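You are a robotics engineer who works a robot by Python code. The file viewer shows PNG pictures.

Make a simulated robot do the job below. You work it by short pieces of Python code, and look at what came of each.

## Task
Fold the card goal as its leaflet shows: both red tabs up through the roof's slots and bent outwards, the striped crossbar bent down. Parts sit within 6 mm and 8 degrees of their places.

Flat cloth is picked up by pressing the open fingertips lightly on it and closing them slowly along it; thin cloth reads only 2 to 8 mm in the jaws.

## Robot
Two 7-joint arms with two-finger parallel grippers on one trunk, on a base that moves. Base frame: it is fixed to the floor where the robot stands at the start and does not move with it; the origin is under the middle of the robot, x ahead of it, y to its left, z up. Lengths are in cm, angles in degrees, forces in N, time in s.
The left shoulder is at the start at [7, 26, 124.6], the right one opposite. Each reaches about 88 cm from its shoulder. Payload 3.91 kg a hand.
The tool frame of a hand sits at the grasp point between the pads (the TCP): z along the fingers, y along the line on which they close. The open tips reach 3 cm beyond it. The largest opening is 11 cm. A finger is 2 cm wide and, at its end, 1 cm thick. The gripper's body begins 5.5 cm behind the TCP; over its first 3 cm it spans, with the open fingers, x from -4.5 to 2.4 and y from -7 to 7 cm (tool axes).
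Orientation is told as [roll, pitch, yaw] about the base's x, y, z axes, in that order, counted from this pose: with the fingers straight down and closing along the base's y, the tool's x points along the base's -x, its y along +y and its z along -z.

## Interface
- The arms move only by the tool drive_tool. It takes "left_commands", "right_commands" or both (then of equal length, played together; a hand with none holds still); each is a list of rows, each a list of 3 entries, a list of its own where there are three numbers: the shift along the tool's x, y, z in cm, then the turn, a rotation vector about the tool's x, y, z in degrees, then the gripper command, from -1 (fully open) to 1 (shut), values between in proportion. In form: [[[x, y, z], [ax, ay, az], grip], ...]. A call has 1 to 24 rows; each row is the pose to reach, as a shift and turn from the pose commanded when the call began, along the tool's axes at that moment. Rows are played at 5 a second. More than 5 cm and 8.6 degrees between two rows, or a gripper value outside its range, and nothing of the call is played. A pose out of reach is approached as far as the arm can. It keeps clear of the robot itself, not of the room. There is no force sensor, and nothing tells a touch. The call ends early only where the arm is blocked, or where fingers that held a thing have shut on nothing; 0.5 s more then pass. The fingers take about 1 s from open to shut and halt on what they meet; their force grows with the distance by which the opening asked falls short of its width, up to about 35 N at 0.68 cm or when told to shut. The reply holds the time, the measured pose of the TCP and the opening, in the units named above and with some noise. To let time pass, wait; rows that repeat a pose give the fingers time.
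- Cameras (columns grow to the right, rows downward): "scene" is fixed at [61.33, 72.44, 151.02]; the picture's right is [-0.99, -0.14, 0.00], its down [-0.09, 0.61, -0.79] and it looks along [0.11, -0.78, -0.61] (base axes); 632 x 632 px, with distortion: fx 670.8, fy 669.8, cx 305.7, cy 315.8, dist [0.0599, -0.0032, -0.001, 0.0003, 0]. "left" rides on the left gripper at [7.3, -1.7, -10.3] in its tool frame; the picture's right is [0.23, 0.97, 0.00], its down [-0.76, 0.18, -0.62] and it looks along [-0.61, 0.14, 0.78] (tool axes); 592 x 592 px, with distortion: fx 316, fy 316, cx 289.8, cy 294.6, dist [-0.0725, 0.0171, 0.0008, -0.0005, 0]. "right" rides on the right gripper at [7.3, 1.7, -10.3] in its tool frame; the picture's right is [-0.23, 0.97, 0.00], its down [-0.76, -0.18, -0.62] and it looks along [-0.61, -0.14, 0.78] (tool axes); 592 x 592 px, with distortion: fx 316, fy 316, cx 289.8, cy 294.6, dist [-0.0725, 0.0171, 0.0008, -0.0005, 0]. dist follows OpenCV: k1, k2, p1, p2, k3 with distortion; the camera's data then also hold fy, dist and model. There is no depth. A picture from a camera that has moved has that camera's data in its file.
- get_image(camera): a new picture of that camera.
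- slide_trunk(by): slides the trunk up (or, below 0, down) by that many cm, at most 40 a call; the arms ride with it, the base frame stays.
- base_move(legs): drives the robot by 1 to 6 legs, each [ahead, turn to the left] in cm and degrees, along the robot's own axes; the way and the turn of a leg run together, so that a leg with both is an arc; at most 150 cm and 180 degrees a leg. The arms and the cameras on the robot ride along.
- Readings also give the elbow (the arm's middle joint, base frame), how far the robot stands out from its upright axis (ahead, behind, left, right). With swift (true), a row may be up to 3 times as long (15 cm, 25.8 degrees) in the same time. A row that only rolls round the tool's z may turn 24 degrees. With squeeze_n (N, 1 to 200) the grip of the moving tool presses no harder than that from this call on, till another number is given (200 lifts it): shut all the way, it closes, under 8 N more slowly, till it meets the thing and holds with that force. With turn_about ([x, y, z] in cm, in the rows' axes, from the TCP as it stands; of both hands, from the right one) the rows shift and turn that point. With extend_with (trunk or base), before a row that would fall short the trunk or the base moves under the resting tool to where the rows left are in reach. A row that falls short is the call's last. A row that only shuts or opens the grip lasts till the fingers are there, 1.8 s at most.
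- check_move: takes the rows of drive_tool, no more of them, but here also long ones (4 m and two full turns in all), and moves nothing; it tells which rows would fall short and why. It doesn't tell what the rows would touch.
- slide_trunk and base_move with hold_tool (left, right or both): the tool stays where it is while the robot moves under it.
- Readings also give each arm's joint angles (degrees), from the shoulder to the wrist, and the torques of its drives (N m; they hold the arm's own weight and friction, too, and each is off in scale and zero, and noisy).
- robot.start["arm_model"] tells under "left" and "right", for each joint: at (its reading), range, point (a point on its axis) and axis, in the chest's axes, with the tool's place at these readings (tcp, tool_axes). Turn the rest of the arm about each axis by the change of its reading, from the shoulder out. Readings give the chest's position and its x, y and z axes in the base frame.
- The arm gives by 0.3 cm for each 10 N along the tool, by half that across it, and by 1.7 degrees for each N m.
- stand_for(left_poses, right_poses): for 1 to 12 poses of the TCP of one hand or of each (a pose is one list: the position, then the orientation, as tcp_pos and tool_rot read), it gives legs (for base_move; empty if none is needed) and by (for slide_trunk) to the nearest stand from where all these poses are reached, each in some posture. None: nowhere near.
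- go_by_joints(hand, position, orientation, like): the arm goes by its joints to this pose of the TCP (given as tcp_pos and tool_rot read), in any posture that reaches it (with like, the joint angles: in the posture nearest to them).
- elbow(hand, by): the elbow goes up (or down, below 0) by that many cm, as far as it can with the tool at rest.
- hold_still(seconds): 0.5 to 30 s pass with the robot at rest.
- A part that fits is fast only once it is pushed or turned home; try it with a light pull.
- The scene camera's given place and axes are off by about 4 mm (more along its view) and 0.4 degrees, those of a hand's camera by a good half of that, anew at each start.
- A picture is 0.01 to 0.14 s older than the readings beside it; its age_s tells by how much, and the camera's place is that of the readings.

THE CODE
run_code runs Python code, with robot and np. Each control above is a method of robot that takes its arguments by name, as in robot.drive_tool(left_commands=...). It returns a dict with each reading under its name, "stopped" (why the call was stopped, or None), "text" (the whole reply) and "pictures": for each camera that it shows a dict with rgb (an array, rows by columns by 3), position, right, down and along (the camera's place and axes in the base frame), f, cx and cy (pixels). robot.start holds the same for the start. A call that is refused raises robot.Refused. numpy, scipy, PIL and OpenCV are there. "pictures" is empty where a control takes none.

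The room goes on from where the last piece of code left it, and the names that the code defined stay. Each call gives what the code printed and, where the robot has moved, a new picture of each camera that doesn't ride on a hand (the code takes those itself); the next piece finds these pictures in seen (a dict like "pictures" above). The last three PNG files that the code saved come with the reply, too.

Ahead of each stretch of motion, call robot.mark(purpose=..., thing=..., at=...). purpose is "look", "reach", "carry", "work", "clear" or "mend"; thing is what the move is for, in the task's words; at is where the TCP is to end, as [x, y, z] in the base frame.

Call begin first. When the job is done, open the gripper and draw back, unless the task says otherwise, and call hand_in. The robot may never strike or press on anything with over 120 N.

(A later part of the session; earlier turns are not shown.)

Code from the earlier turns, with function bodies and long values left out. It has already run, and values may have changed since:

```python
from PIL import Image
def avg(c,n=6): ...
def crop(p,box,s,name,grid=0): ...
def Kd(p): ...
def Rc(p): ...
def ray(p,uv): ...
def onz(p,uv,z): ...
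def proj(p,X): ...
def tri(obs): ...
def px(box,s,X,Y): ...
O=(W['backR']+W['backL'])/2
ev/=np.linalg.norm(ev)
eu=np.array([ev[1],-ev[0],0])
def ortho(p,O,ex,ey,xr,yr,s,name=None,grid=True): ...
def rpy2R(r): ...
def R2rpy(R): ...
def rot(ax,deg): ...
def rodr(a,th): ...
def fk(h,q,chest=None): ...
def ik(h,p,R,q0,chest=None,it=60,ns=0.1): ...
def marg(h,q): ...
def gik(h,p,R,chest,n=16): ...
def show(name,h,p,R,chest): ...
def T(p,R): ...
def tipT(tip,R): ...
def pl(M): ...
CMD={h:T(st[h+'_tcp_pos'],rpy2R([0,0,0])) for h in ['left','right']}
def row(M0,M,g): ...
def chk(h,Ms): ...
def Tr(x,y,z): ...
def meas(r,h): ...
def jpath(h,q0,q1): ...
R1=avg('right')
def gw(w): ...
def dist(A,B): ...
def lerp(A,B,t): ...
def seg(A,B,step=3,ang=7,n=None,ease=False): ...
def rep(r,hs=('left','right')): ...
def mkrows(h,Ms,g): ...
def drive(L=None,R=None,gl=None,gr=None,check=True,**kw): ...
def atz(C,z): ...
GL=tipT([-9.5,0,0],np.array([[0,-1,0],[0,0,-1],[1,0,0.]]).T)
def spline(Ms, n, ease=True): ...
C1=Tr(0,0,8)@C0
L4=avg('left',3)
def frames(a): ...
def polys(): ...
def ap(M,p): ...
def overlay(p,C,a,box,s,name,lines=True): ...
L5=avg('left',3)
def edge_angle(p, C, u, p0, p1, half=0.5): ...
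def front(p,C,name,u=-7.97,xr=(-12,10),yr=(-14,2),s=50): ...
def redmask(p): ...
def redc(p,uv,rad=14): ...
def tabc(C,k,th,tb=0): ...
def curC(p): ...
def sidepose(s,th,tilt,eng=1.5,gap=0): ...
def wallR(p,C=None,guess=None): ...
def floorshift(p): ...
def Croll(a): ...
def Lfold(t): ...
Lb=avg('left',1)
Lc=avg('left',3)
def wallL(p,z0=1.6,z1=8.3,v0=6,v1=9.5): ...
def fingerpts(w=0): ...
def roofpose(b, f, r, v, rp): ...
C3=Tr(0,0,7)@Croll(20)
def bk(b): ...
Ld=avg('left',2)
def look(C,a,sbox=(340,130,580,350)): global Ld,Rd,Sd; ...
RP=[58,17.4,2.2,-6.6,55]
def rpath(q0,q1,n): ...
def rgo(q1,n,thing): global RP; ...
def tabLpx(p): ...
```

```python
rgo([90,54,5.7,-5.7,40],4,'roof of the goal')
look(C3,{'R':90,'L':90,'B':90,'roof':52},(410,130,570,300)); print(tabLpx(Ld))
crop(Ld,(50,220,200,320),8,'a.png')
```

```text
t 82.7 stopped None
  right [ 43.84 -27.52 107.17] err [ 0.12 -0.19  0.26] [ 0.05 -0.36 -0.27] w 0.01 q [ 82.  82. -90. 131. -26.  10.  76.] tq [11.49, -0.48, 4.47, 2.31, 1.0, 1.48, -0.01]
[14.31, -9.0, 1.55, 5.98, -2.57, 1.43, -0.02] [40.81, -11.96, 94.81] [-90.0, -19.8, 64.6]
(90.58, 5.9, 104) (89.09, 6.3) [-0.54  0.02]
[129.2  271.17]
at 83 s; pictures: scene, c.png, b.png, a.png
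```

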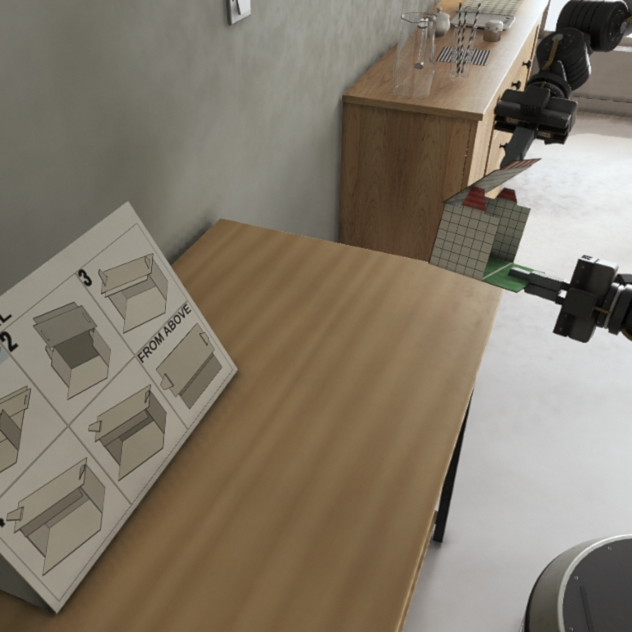

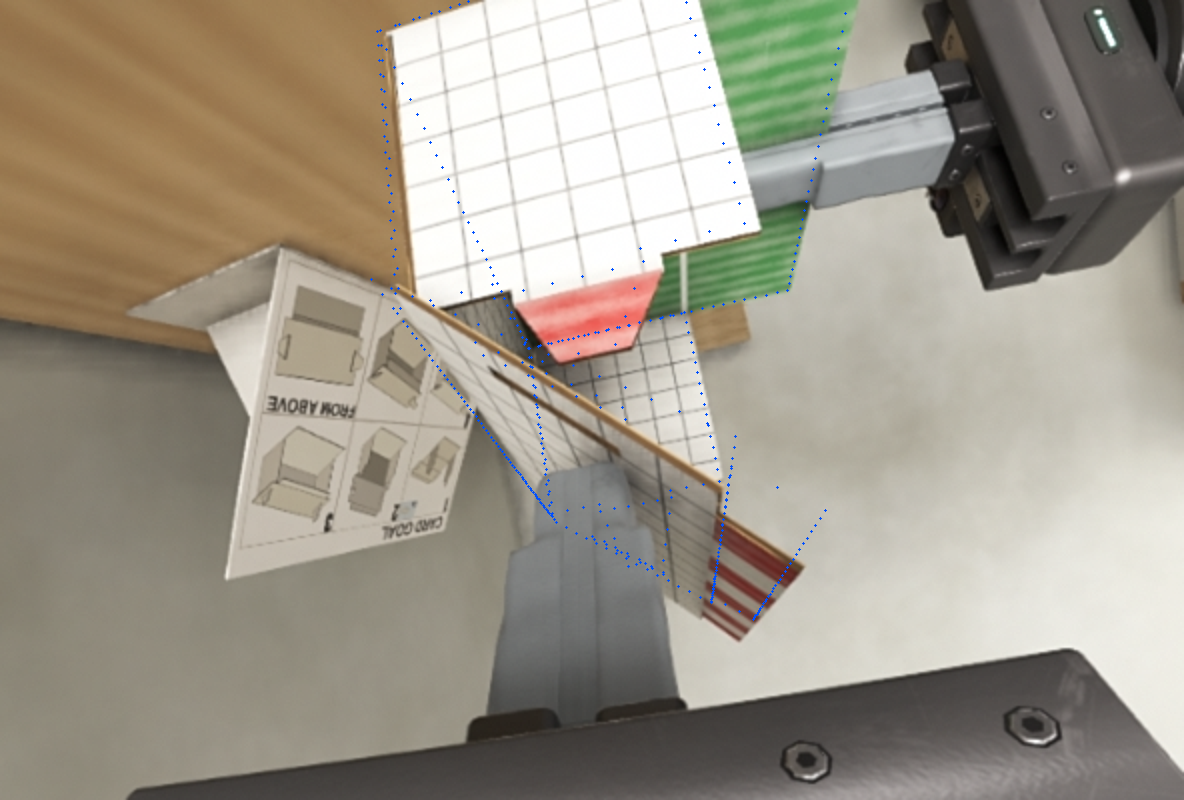

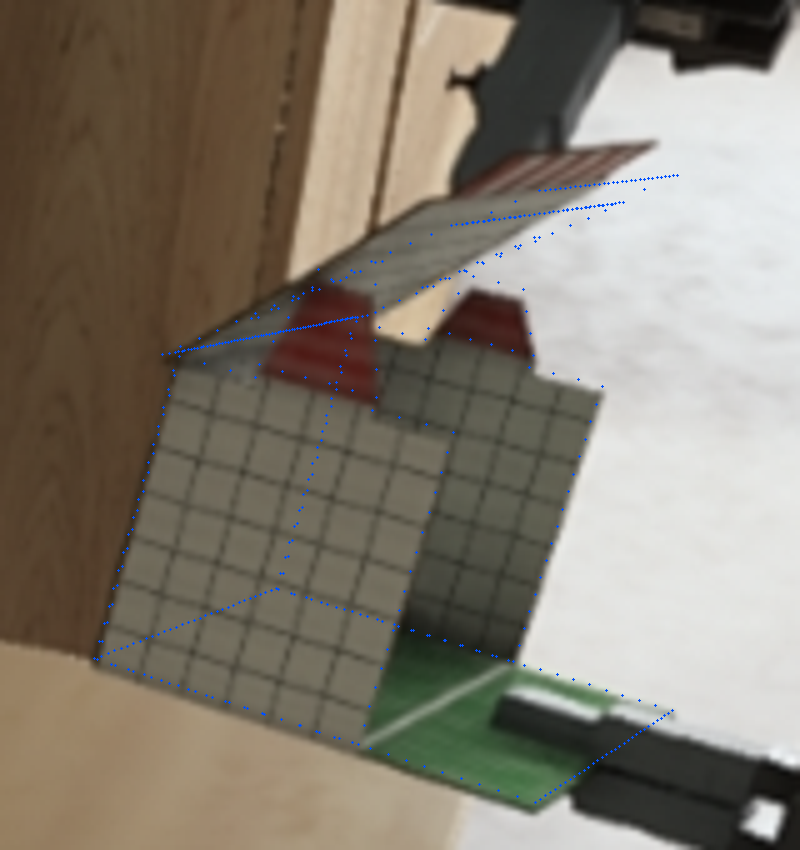

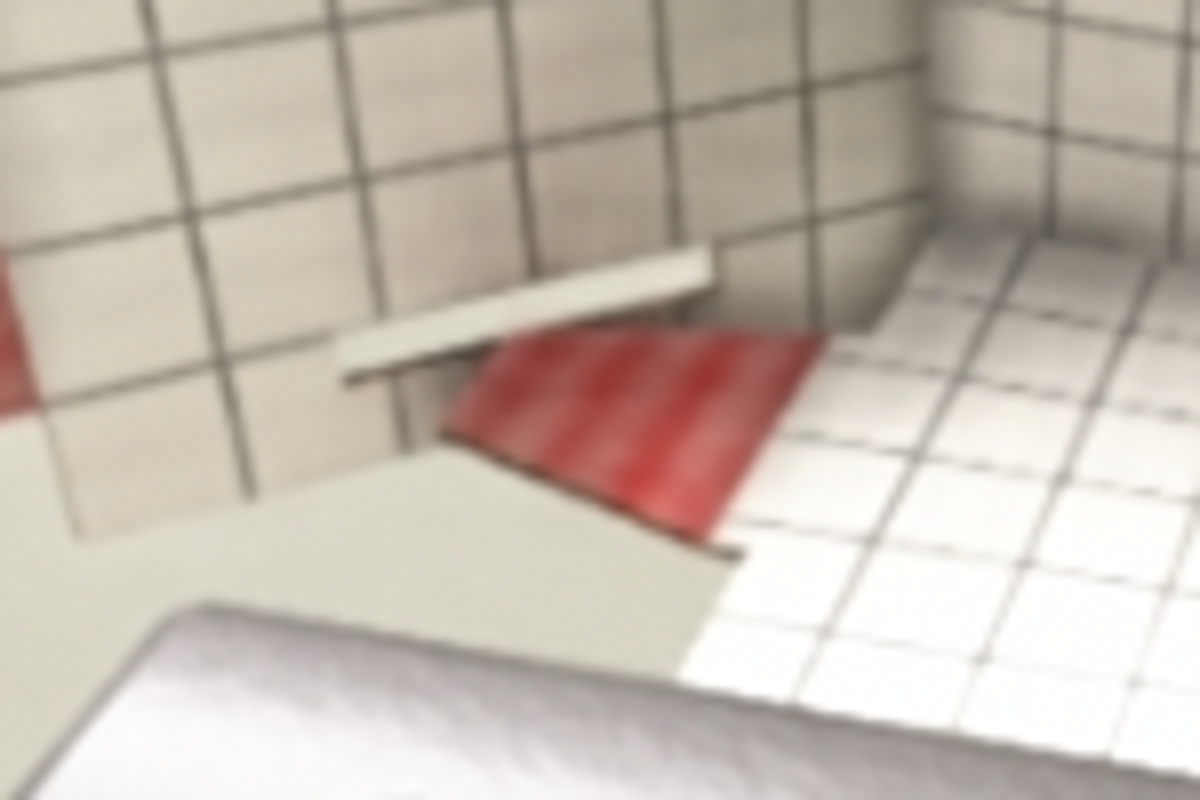

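```python
Lcaught=Ld
q1=[84,28,5.8,-5.9,44];q2=[44,22,6.2,-6.8,52]
Ms=rpath(RP,q1,5)[:-1]+rpath(q1,q2,8)
robot.mark(purpose='mend',thing='roof of the goal',at=pl(Ms[-1])[:3]); r=drive(R=Ms); RP=q2
look(C3,{'R':90,'L':90,'B':48,'roof':24},(370,110,570,310)); print(tabLpx(Ld))
```

```text
t 85.4 stopped None
  right [ 56.81 -33.44 102.04] err [ 0.11 -0.04 -0.16] [0.16 0.1  0.23] w 0.01 q [ 74.  70. -96.  95.  -7.  35.  67.] tq [21.68, 3.57, 6.71, 0.43, 1.26, 0.43, -0.06]
(90.35, 5.9, 120) (90.01, 7.7) [0.14 0.28]
[130.31 270.65]
at 85 s; pictures: scene, a.png, c.png, b.png
```

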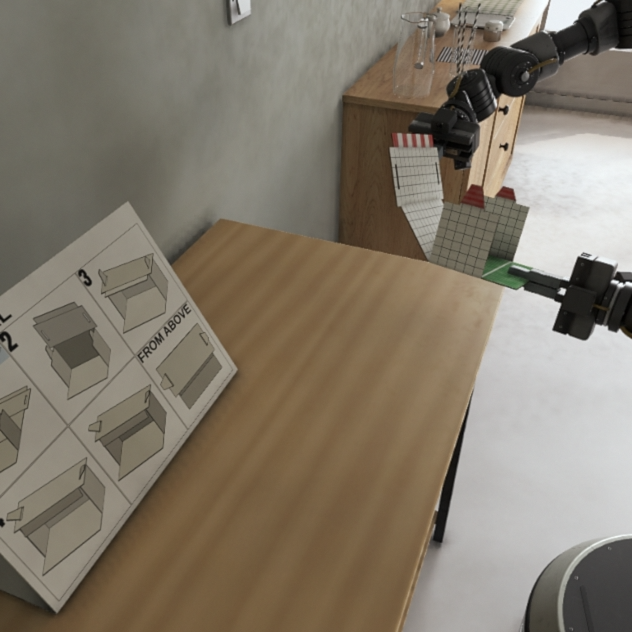

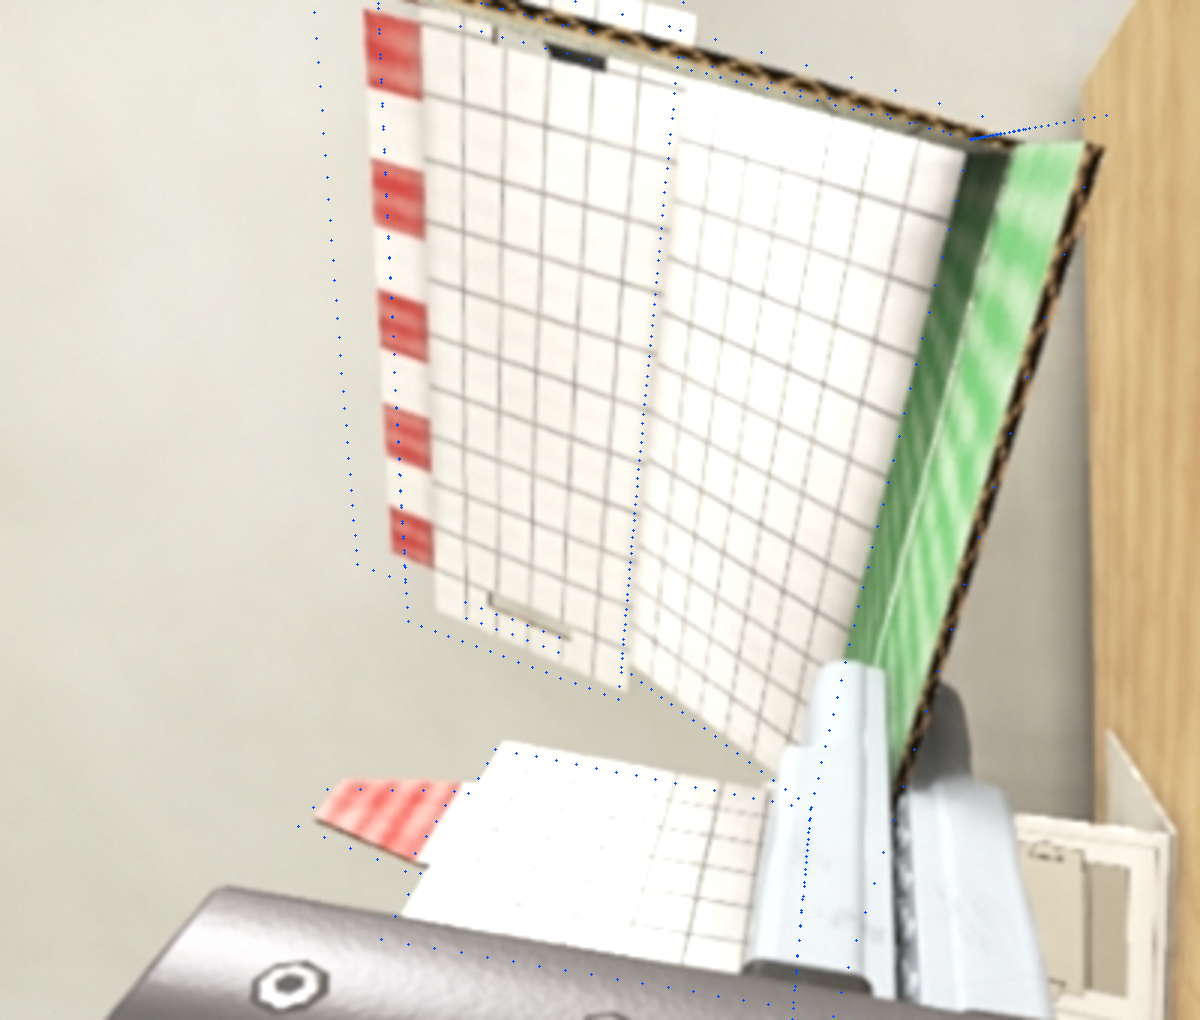

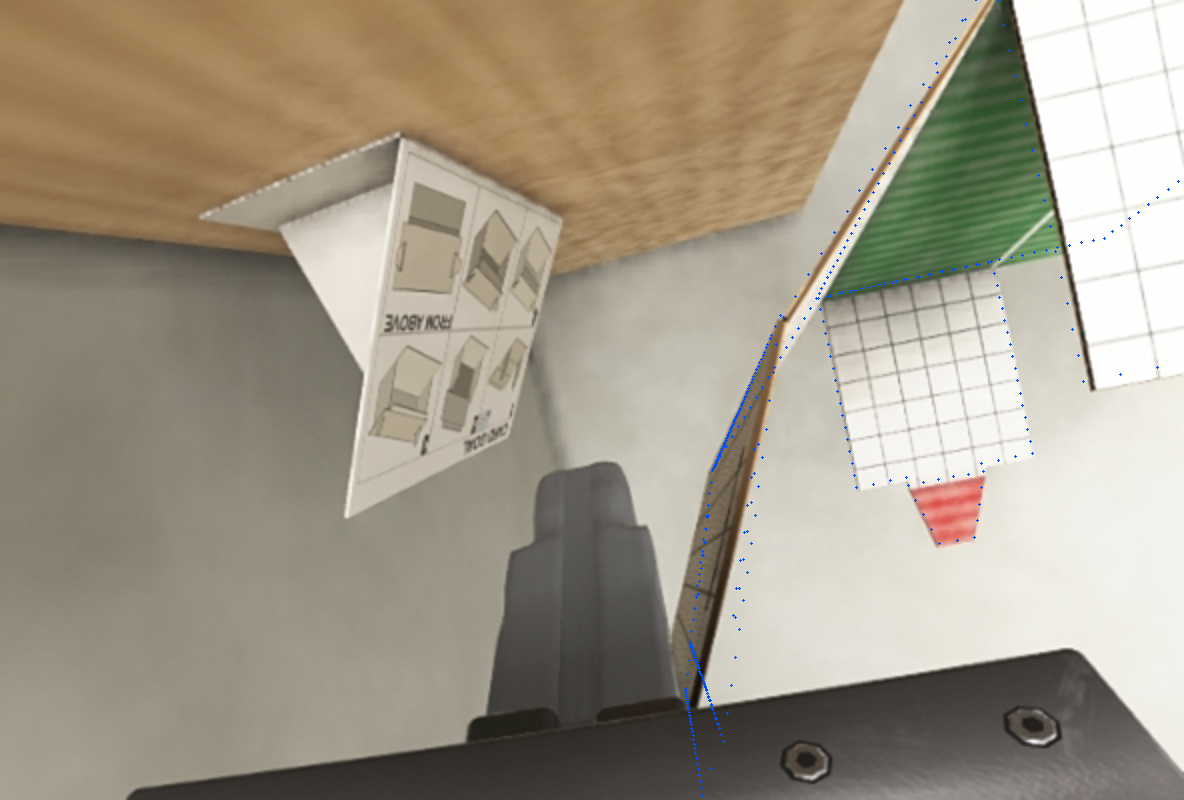

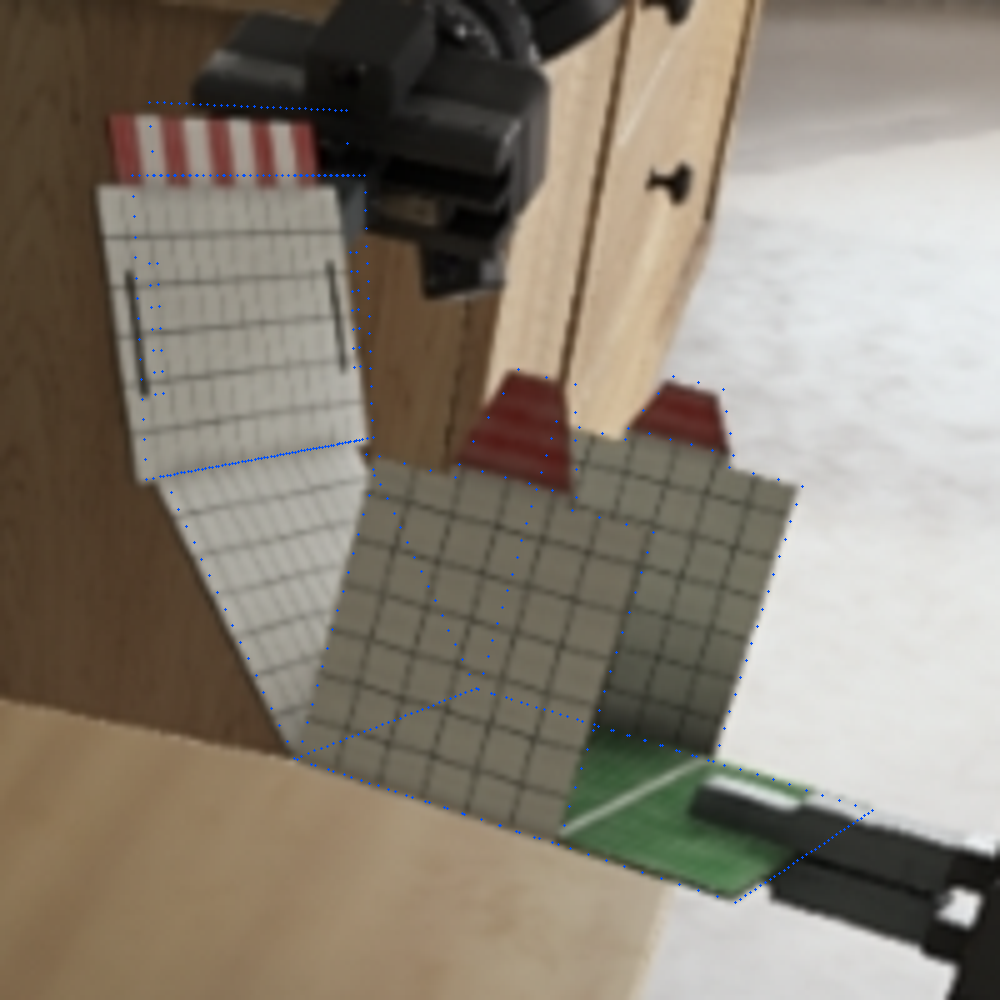

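```python
print([tabLpx(p) for p in [Lb,Lc,Lcaught,Ld]])
Image.fromarray(np.hstack([front(p,curC(p),None,xr=(6,9),yr=(-9,1.5),s=120) for p in [L4,Ld,Lcaught]])).save('a.png')
print(edge_angle(Ld,curC(Ld),-7.97,(-7.85,1),(-7.85,5.5),.2), ap(np.linalg.inv(C1),L5['position']))
Image.fromarray(np.hstack([ortho(R1,O,-ev,-eu,xr,(-17,3),60) for xr in [(-11,-5),(5,11)]])).save('b.png')
```

```text
[array([130.98, 270.89]), array([131.06, 270.94]), array([129.2 , 271.17]), array([130.31, 270.65])]
(np.float64(90.02614876181471), array([-7.83,  1.  ]), array([-7.83,  5.5 ]), 120) [-22.73  -7.28   1.81]
at 85 s; pictures: a.png, b.png
```

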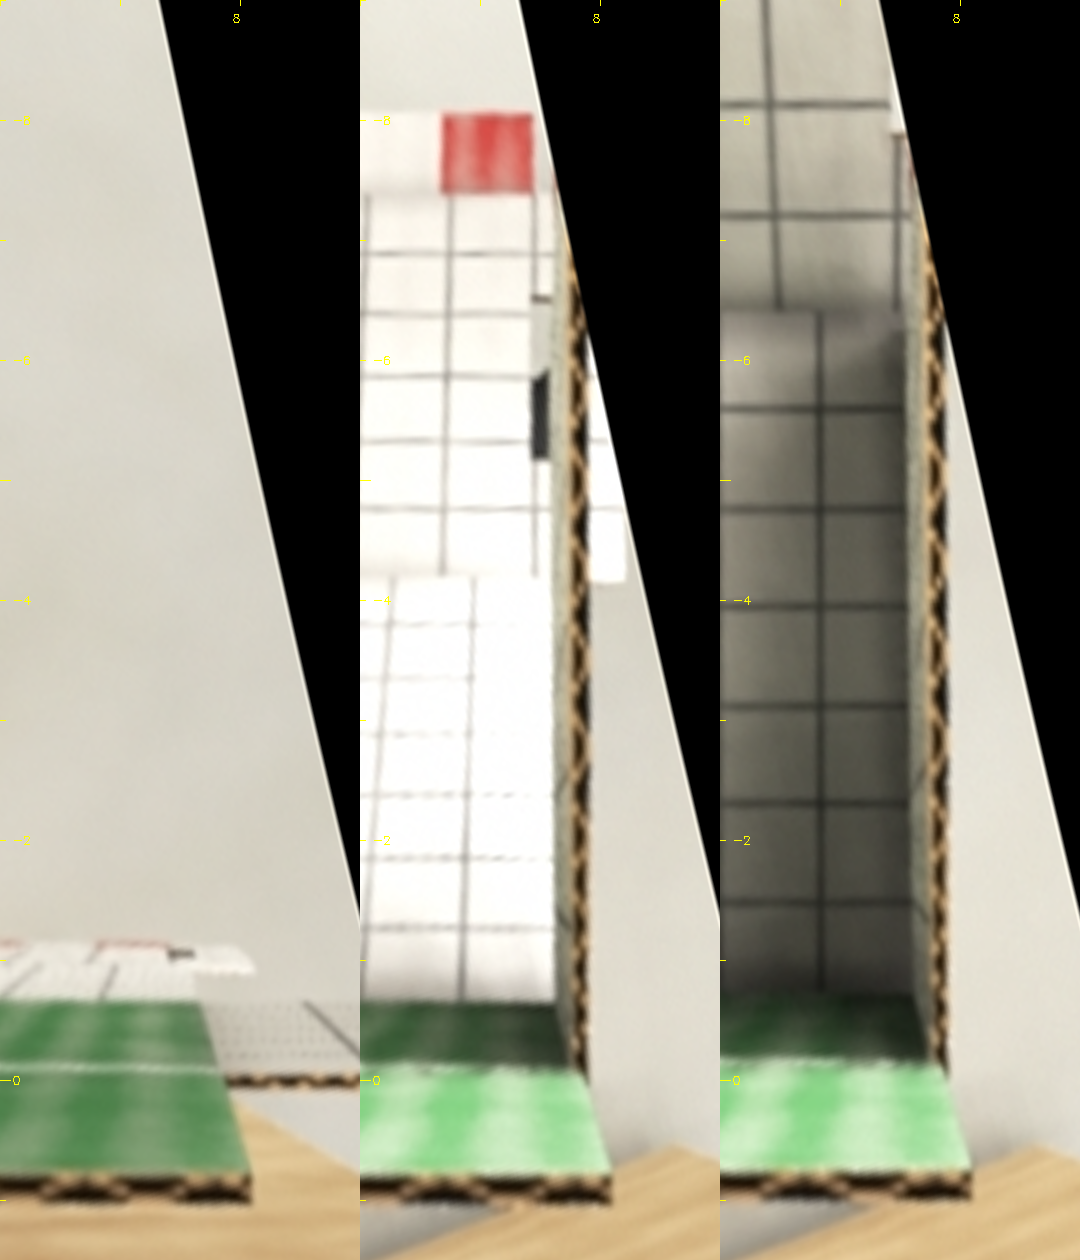

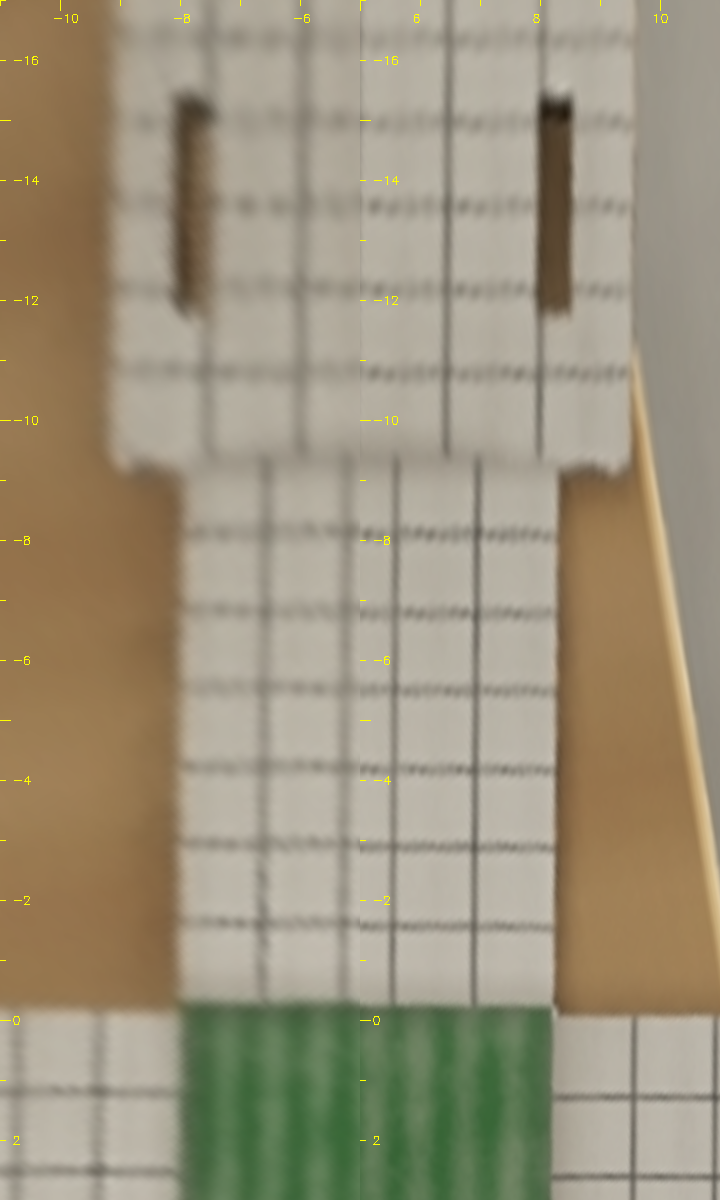

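```python
C3o=C3; C3=Tr(0,0,7)@Croll(24)
print(ap(np.linalg.inv(C3o)@CMD['right'],[0,0,3]))
c=np.linalg.inv(C3o)@CMD['right']
Ks=[c,Tr(.3,-4.4,-.3)@c,tipT([2,-11.5,15.5],rpy2R([0,-35,90])),tipT([-6.3,10.5,15],rpy2R([0,13,90])),Tr(-2.3,0,0)@sidepose(1,82,15,eng=.9)]
Gs=spline(Ks,21)+[Tr(-2.3,0,0)@sidepose(1,t,15,eng=.9) for t in [86,88.5,89.5]]
tt=np.clip((np.arange(1,25)-4)/12,0,1); Cs=[lerp(C3o,C3,3*t*t-2*t**3) for t in tt]
robot.mark(purpose='mend',thing='left side of the goal',at=pl(C3@Gs[-1])[:3])
drive(L=[C@GL for C in Cs],R=[C@G for C,G in zip(Cs,Gs)])
look(C3,{'R':90,'L':90,'B':40,'roof':19},(370,110,570,310)); print(tabLpx(Ld))
```

```text
[10.85 -6.8   9.02]
t 90.5 stopped None
  left [ 40.92 -12.3   95.  ] err [ 0.04 -0.04 -0.12] [-0.18  0.09  0.05] w 0.08 q [ 16.  -2. -88. 105.  67. -22.  57.] tq [11.0, -6.24, 1.89, 5.25, -0.57, 1.05, 0.09]
  right [ 48.54 -10.74 108.85] err [ 0.05 -0.11 -0.04] [ 0.14 -0.18 -0.17] w 0.01 q [ 114.   22. -103.  113.  -69.   14.  118.] tq [29.35, 0.25, 5.92, -2.22, 0.22, -0.23, 0.0]
(90.34, 5.9, 120) (90.66, 7.66) [0.15 0.23]
[131.29 268.66]
at 91 s; pictures: scene, a.png, c.png, b.png
```

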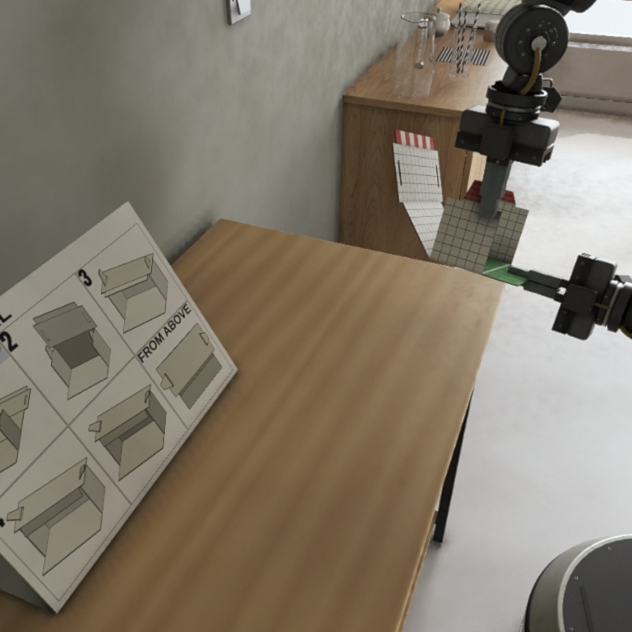

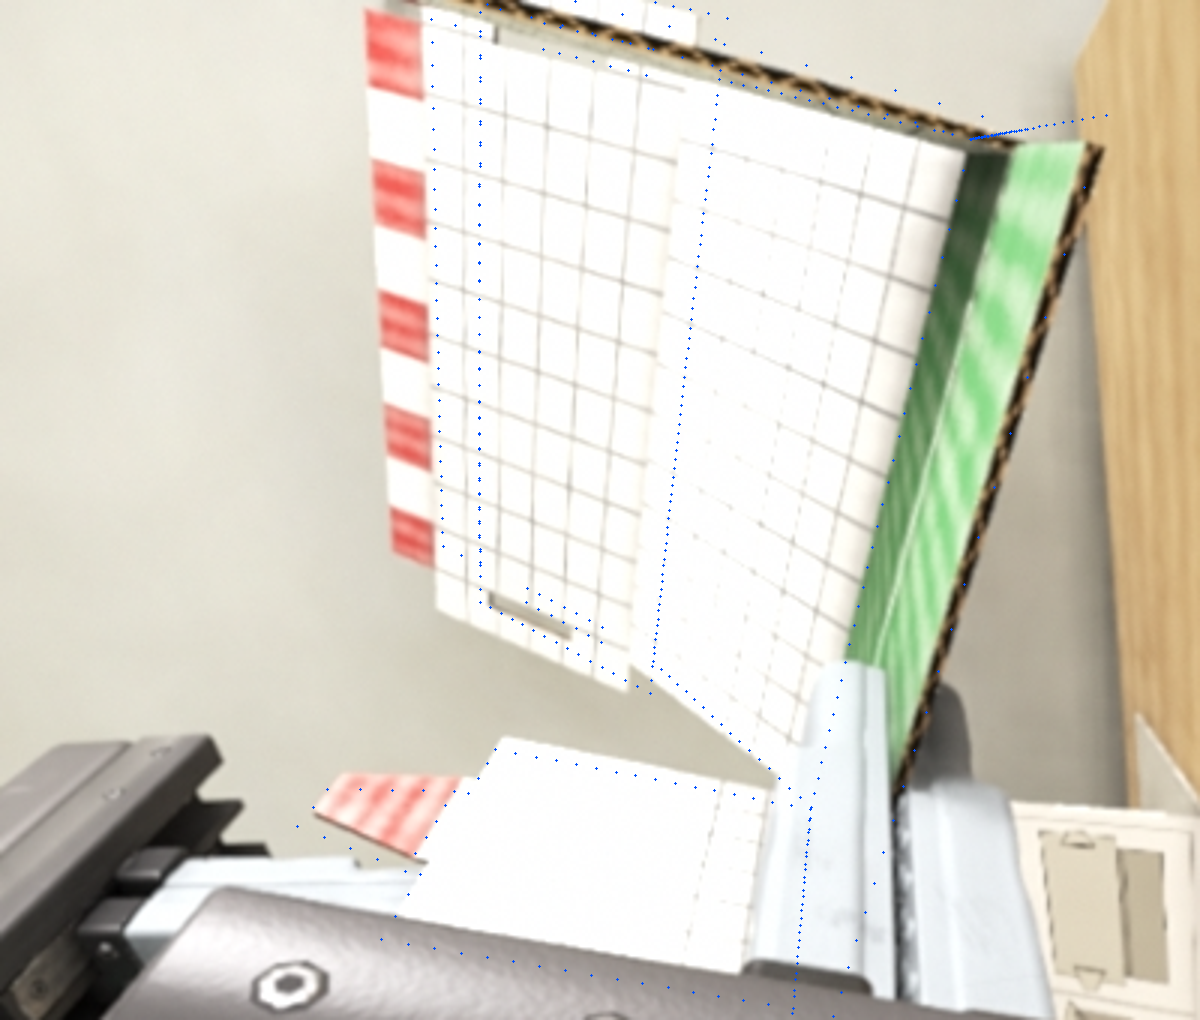

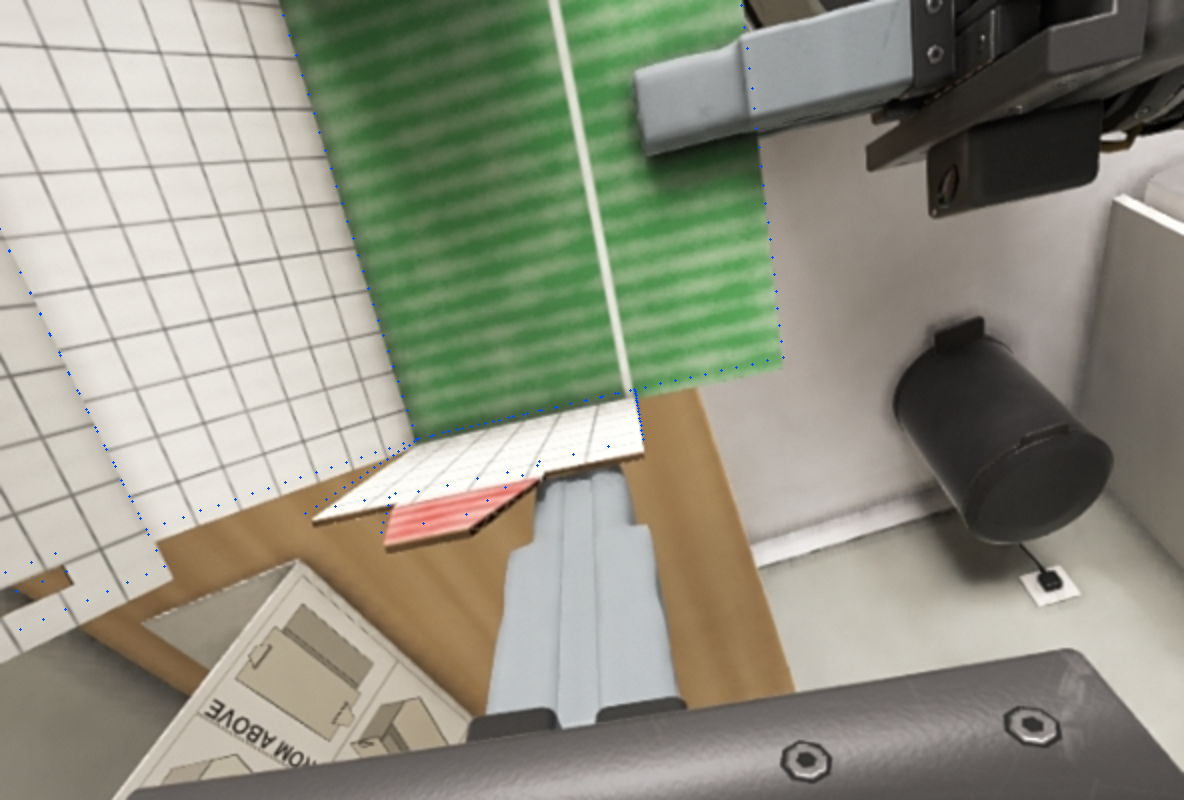

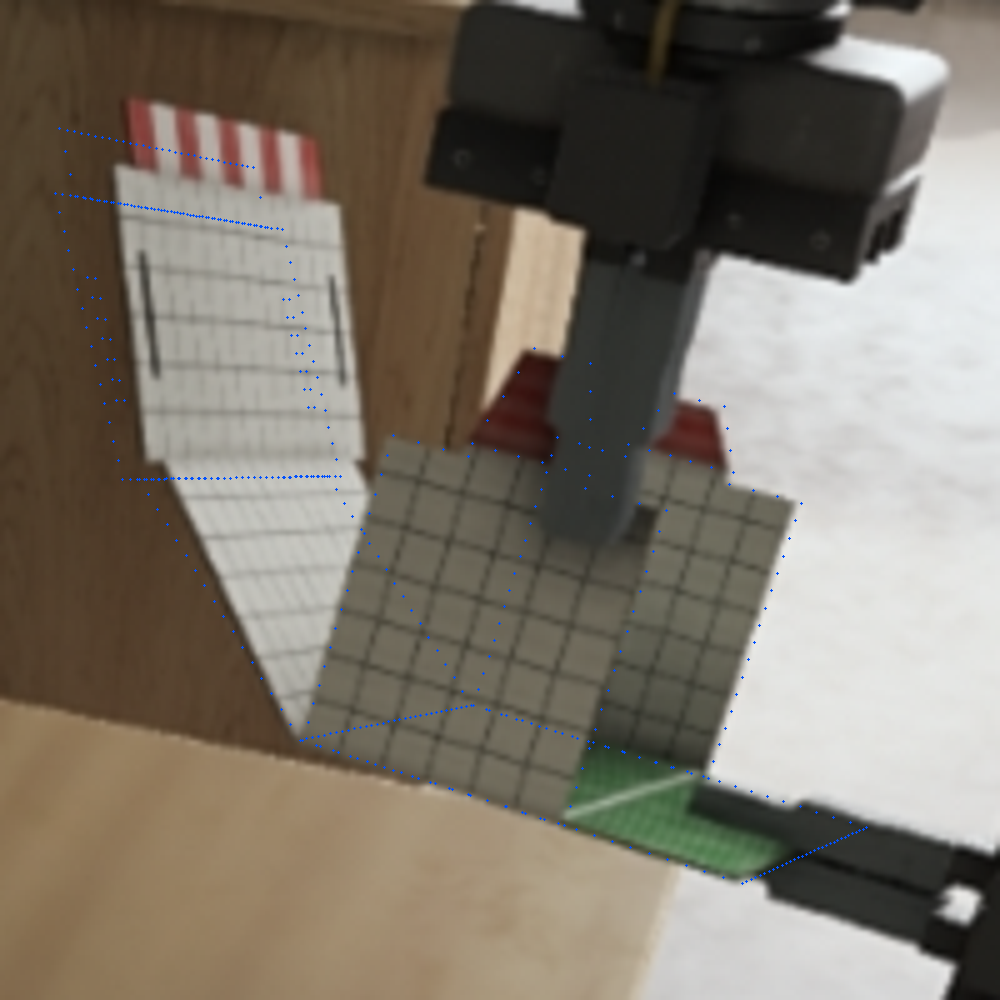

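```python
RP=[44,20,5.2,-6.6,52]; c=roofpose(44,20,5.2,-6.6,[0,-52,90])
Ks=[np.linalg.inv(C3)@CMD['right'],Tr(-2.3,0,0)@sidepose(1,80,15,eng=.9),tipT([-6.3,10.5,15],rpy2R([0,13,90])),tipT([2,-11.5,15.5],rpy2R([0,-35,90])),Tr(.8,-4.8,-.5)@c,c]
Ms=[C3@G for G in spline(Ks,22)]
robot.mark(purpose='reach',thing='roof of the goal',at=pl(Ms[-1])[:3]); drive(R=Ms)
Ld=avg('left',2); wr,wl,tp=wallR(Ld),wallL(Ld),tabLpx(Ld); print(wr,wl,tp)
assert 267.7<tp[1]<270.2 and 89.7<wr[0]<91
q1=[86,21,5.2,-6.6,52]; q2=[90,45,5.7,-5.8,42]
Ms=rpath(RP,q1,10)+rpath(q1,q2,7); RP=q2
robot.mark(purpose='work',thing='back and roof of the goal',at=pl(Ms[-1])[:3]); r=drive(R=Ms); print(r['left_joint torques'])
look(C3,{'R':90,'L':90,'B':90,'roof':43},(410,130,570,300)); print(tabLpx(Ld))
crop(Ld,(50,220,200,320),8,'a.png')
```

```text
t 95.3 stopped None
  right [ 56.43 -33.29 100.33] err [-0.15 -0.16 -0.01] [ 0.05 -0.13 -0.24] w 0.01 q [  75.   68. -105.   94.    6.   36.   70.] tq [23.21, 3.96, 6.64, 0.28, 1.19, 0.34, 0.03]
(90.31, 5.9, 120) (90.59, 7.69) [130.06 268.77]
t 99.0 stopped None
  right [ 43.98 -28.83 106.39] err [ 0.19 -0.15 -0.06] [-0.02 -0.04 -0.04] w 0.01 q [  86.   84. -102.  128.  -16.   15.   71.] tq [14.37, -0.22, 5.71, 1.88, 1.23, 0.73, 0.04]
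[10.52, -6.85, 2.15, 4.96, -0.85, 0.83, 0.0]
(90.53, 5.9, 104) (89.14, 6.3) [-0.44  0.02]
[129.17 269.61]
at 99 s; pictures: scene, c.png, b.png, a.png
```

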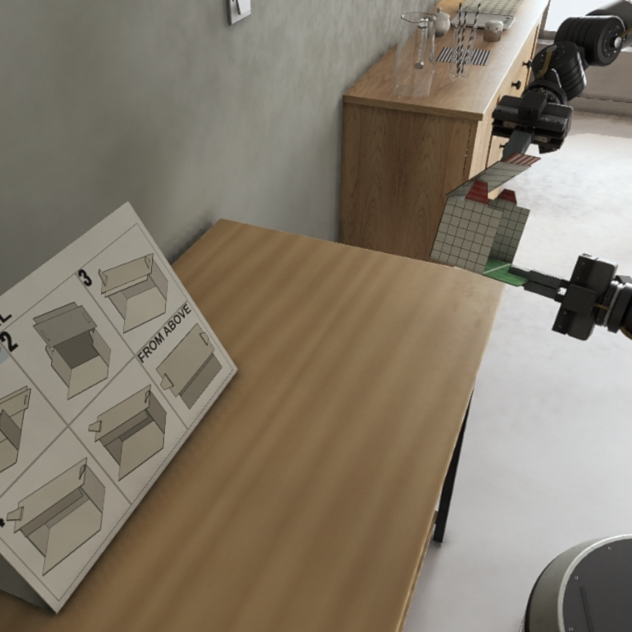

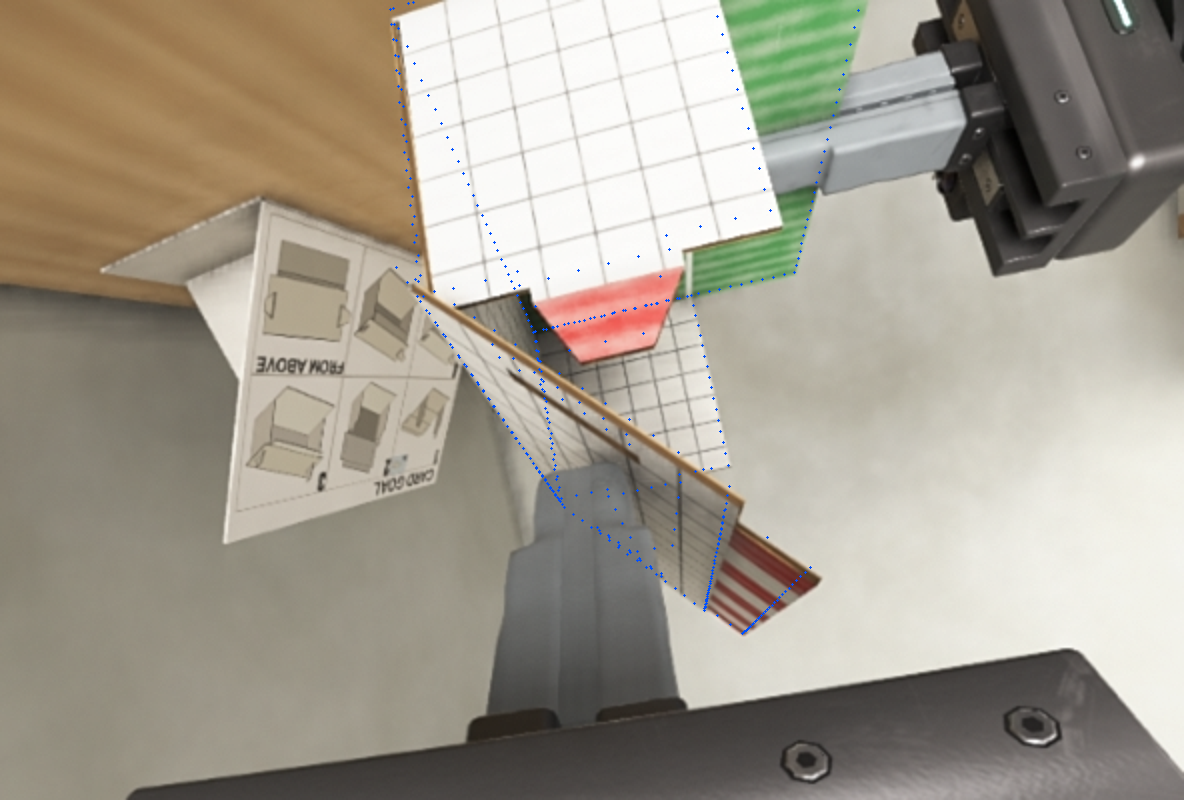

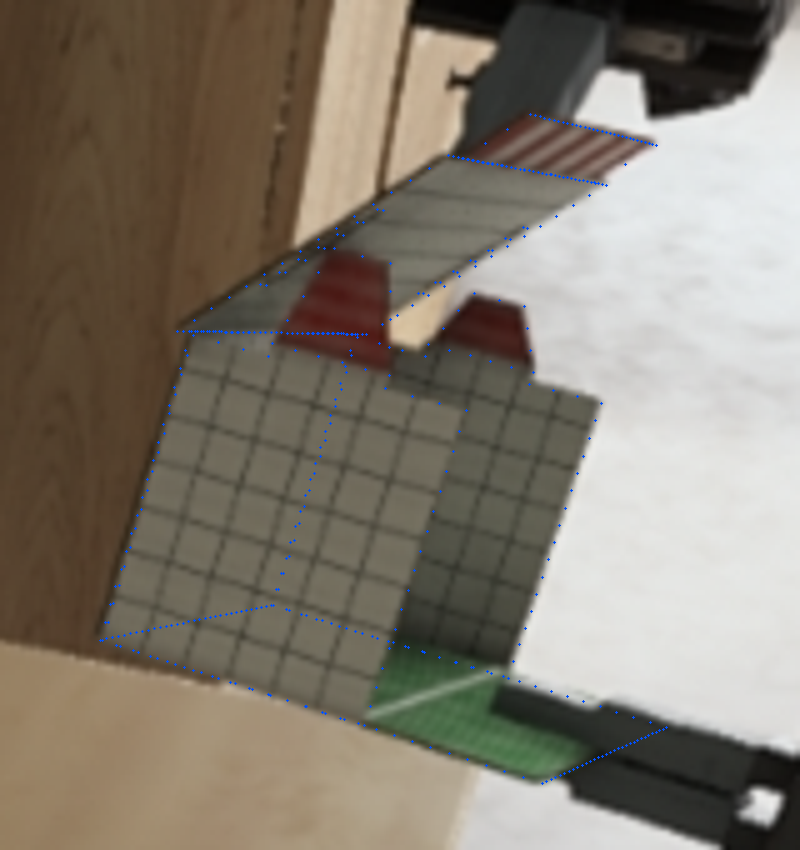

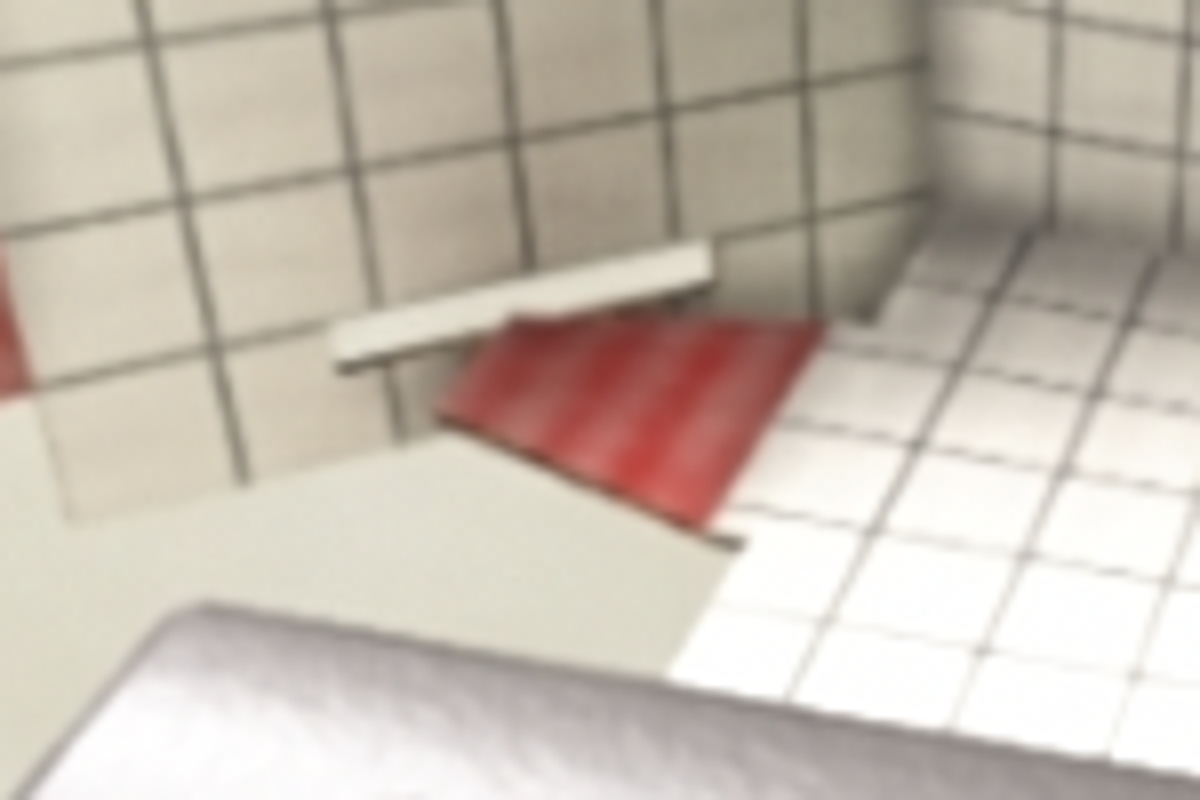

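```python
rgo([90,56,5.6,-5.7,40],4,'roof of the goal')
look(C3,{'R':90,'L':90,'B':90,'roof':54},(410,130,570,300)); print(tabLpx(Ld))
crop(Ld,(50,220,200,320),8,'a.png'); crop(Rd,(180,80,450,330),4,'c.png')
```

```text
t 100.2 stopped None
  right [ 43.41 -27.91 105.73] err [ 0.04  0.04 -0.1 ] [ 0.07 -0.08 -0.04] w 0.01 q [  86.   83. -102.  130.  -17.   12.   71.] tq [12.74, -0.38, 5.79, 1.7, 1.35, 0.71, 0.03]
[11.3, -7.08, 2.03, 5.17, -1.0, 0.84, -0.07] [40.89, -12.09, 95.22] [-90.3, -23.7, 64.7]
(85.11, 5.9, 79) (89.18, 6.3) [-0.47  0.03]
[129.72 269.99]
at 100 s; pictures: scene, b.png, a.png, c.png
```

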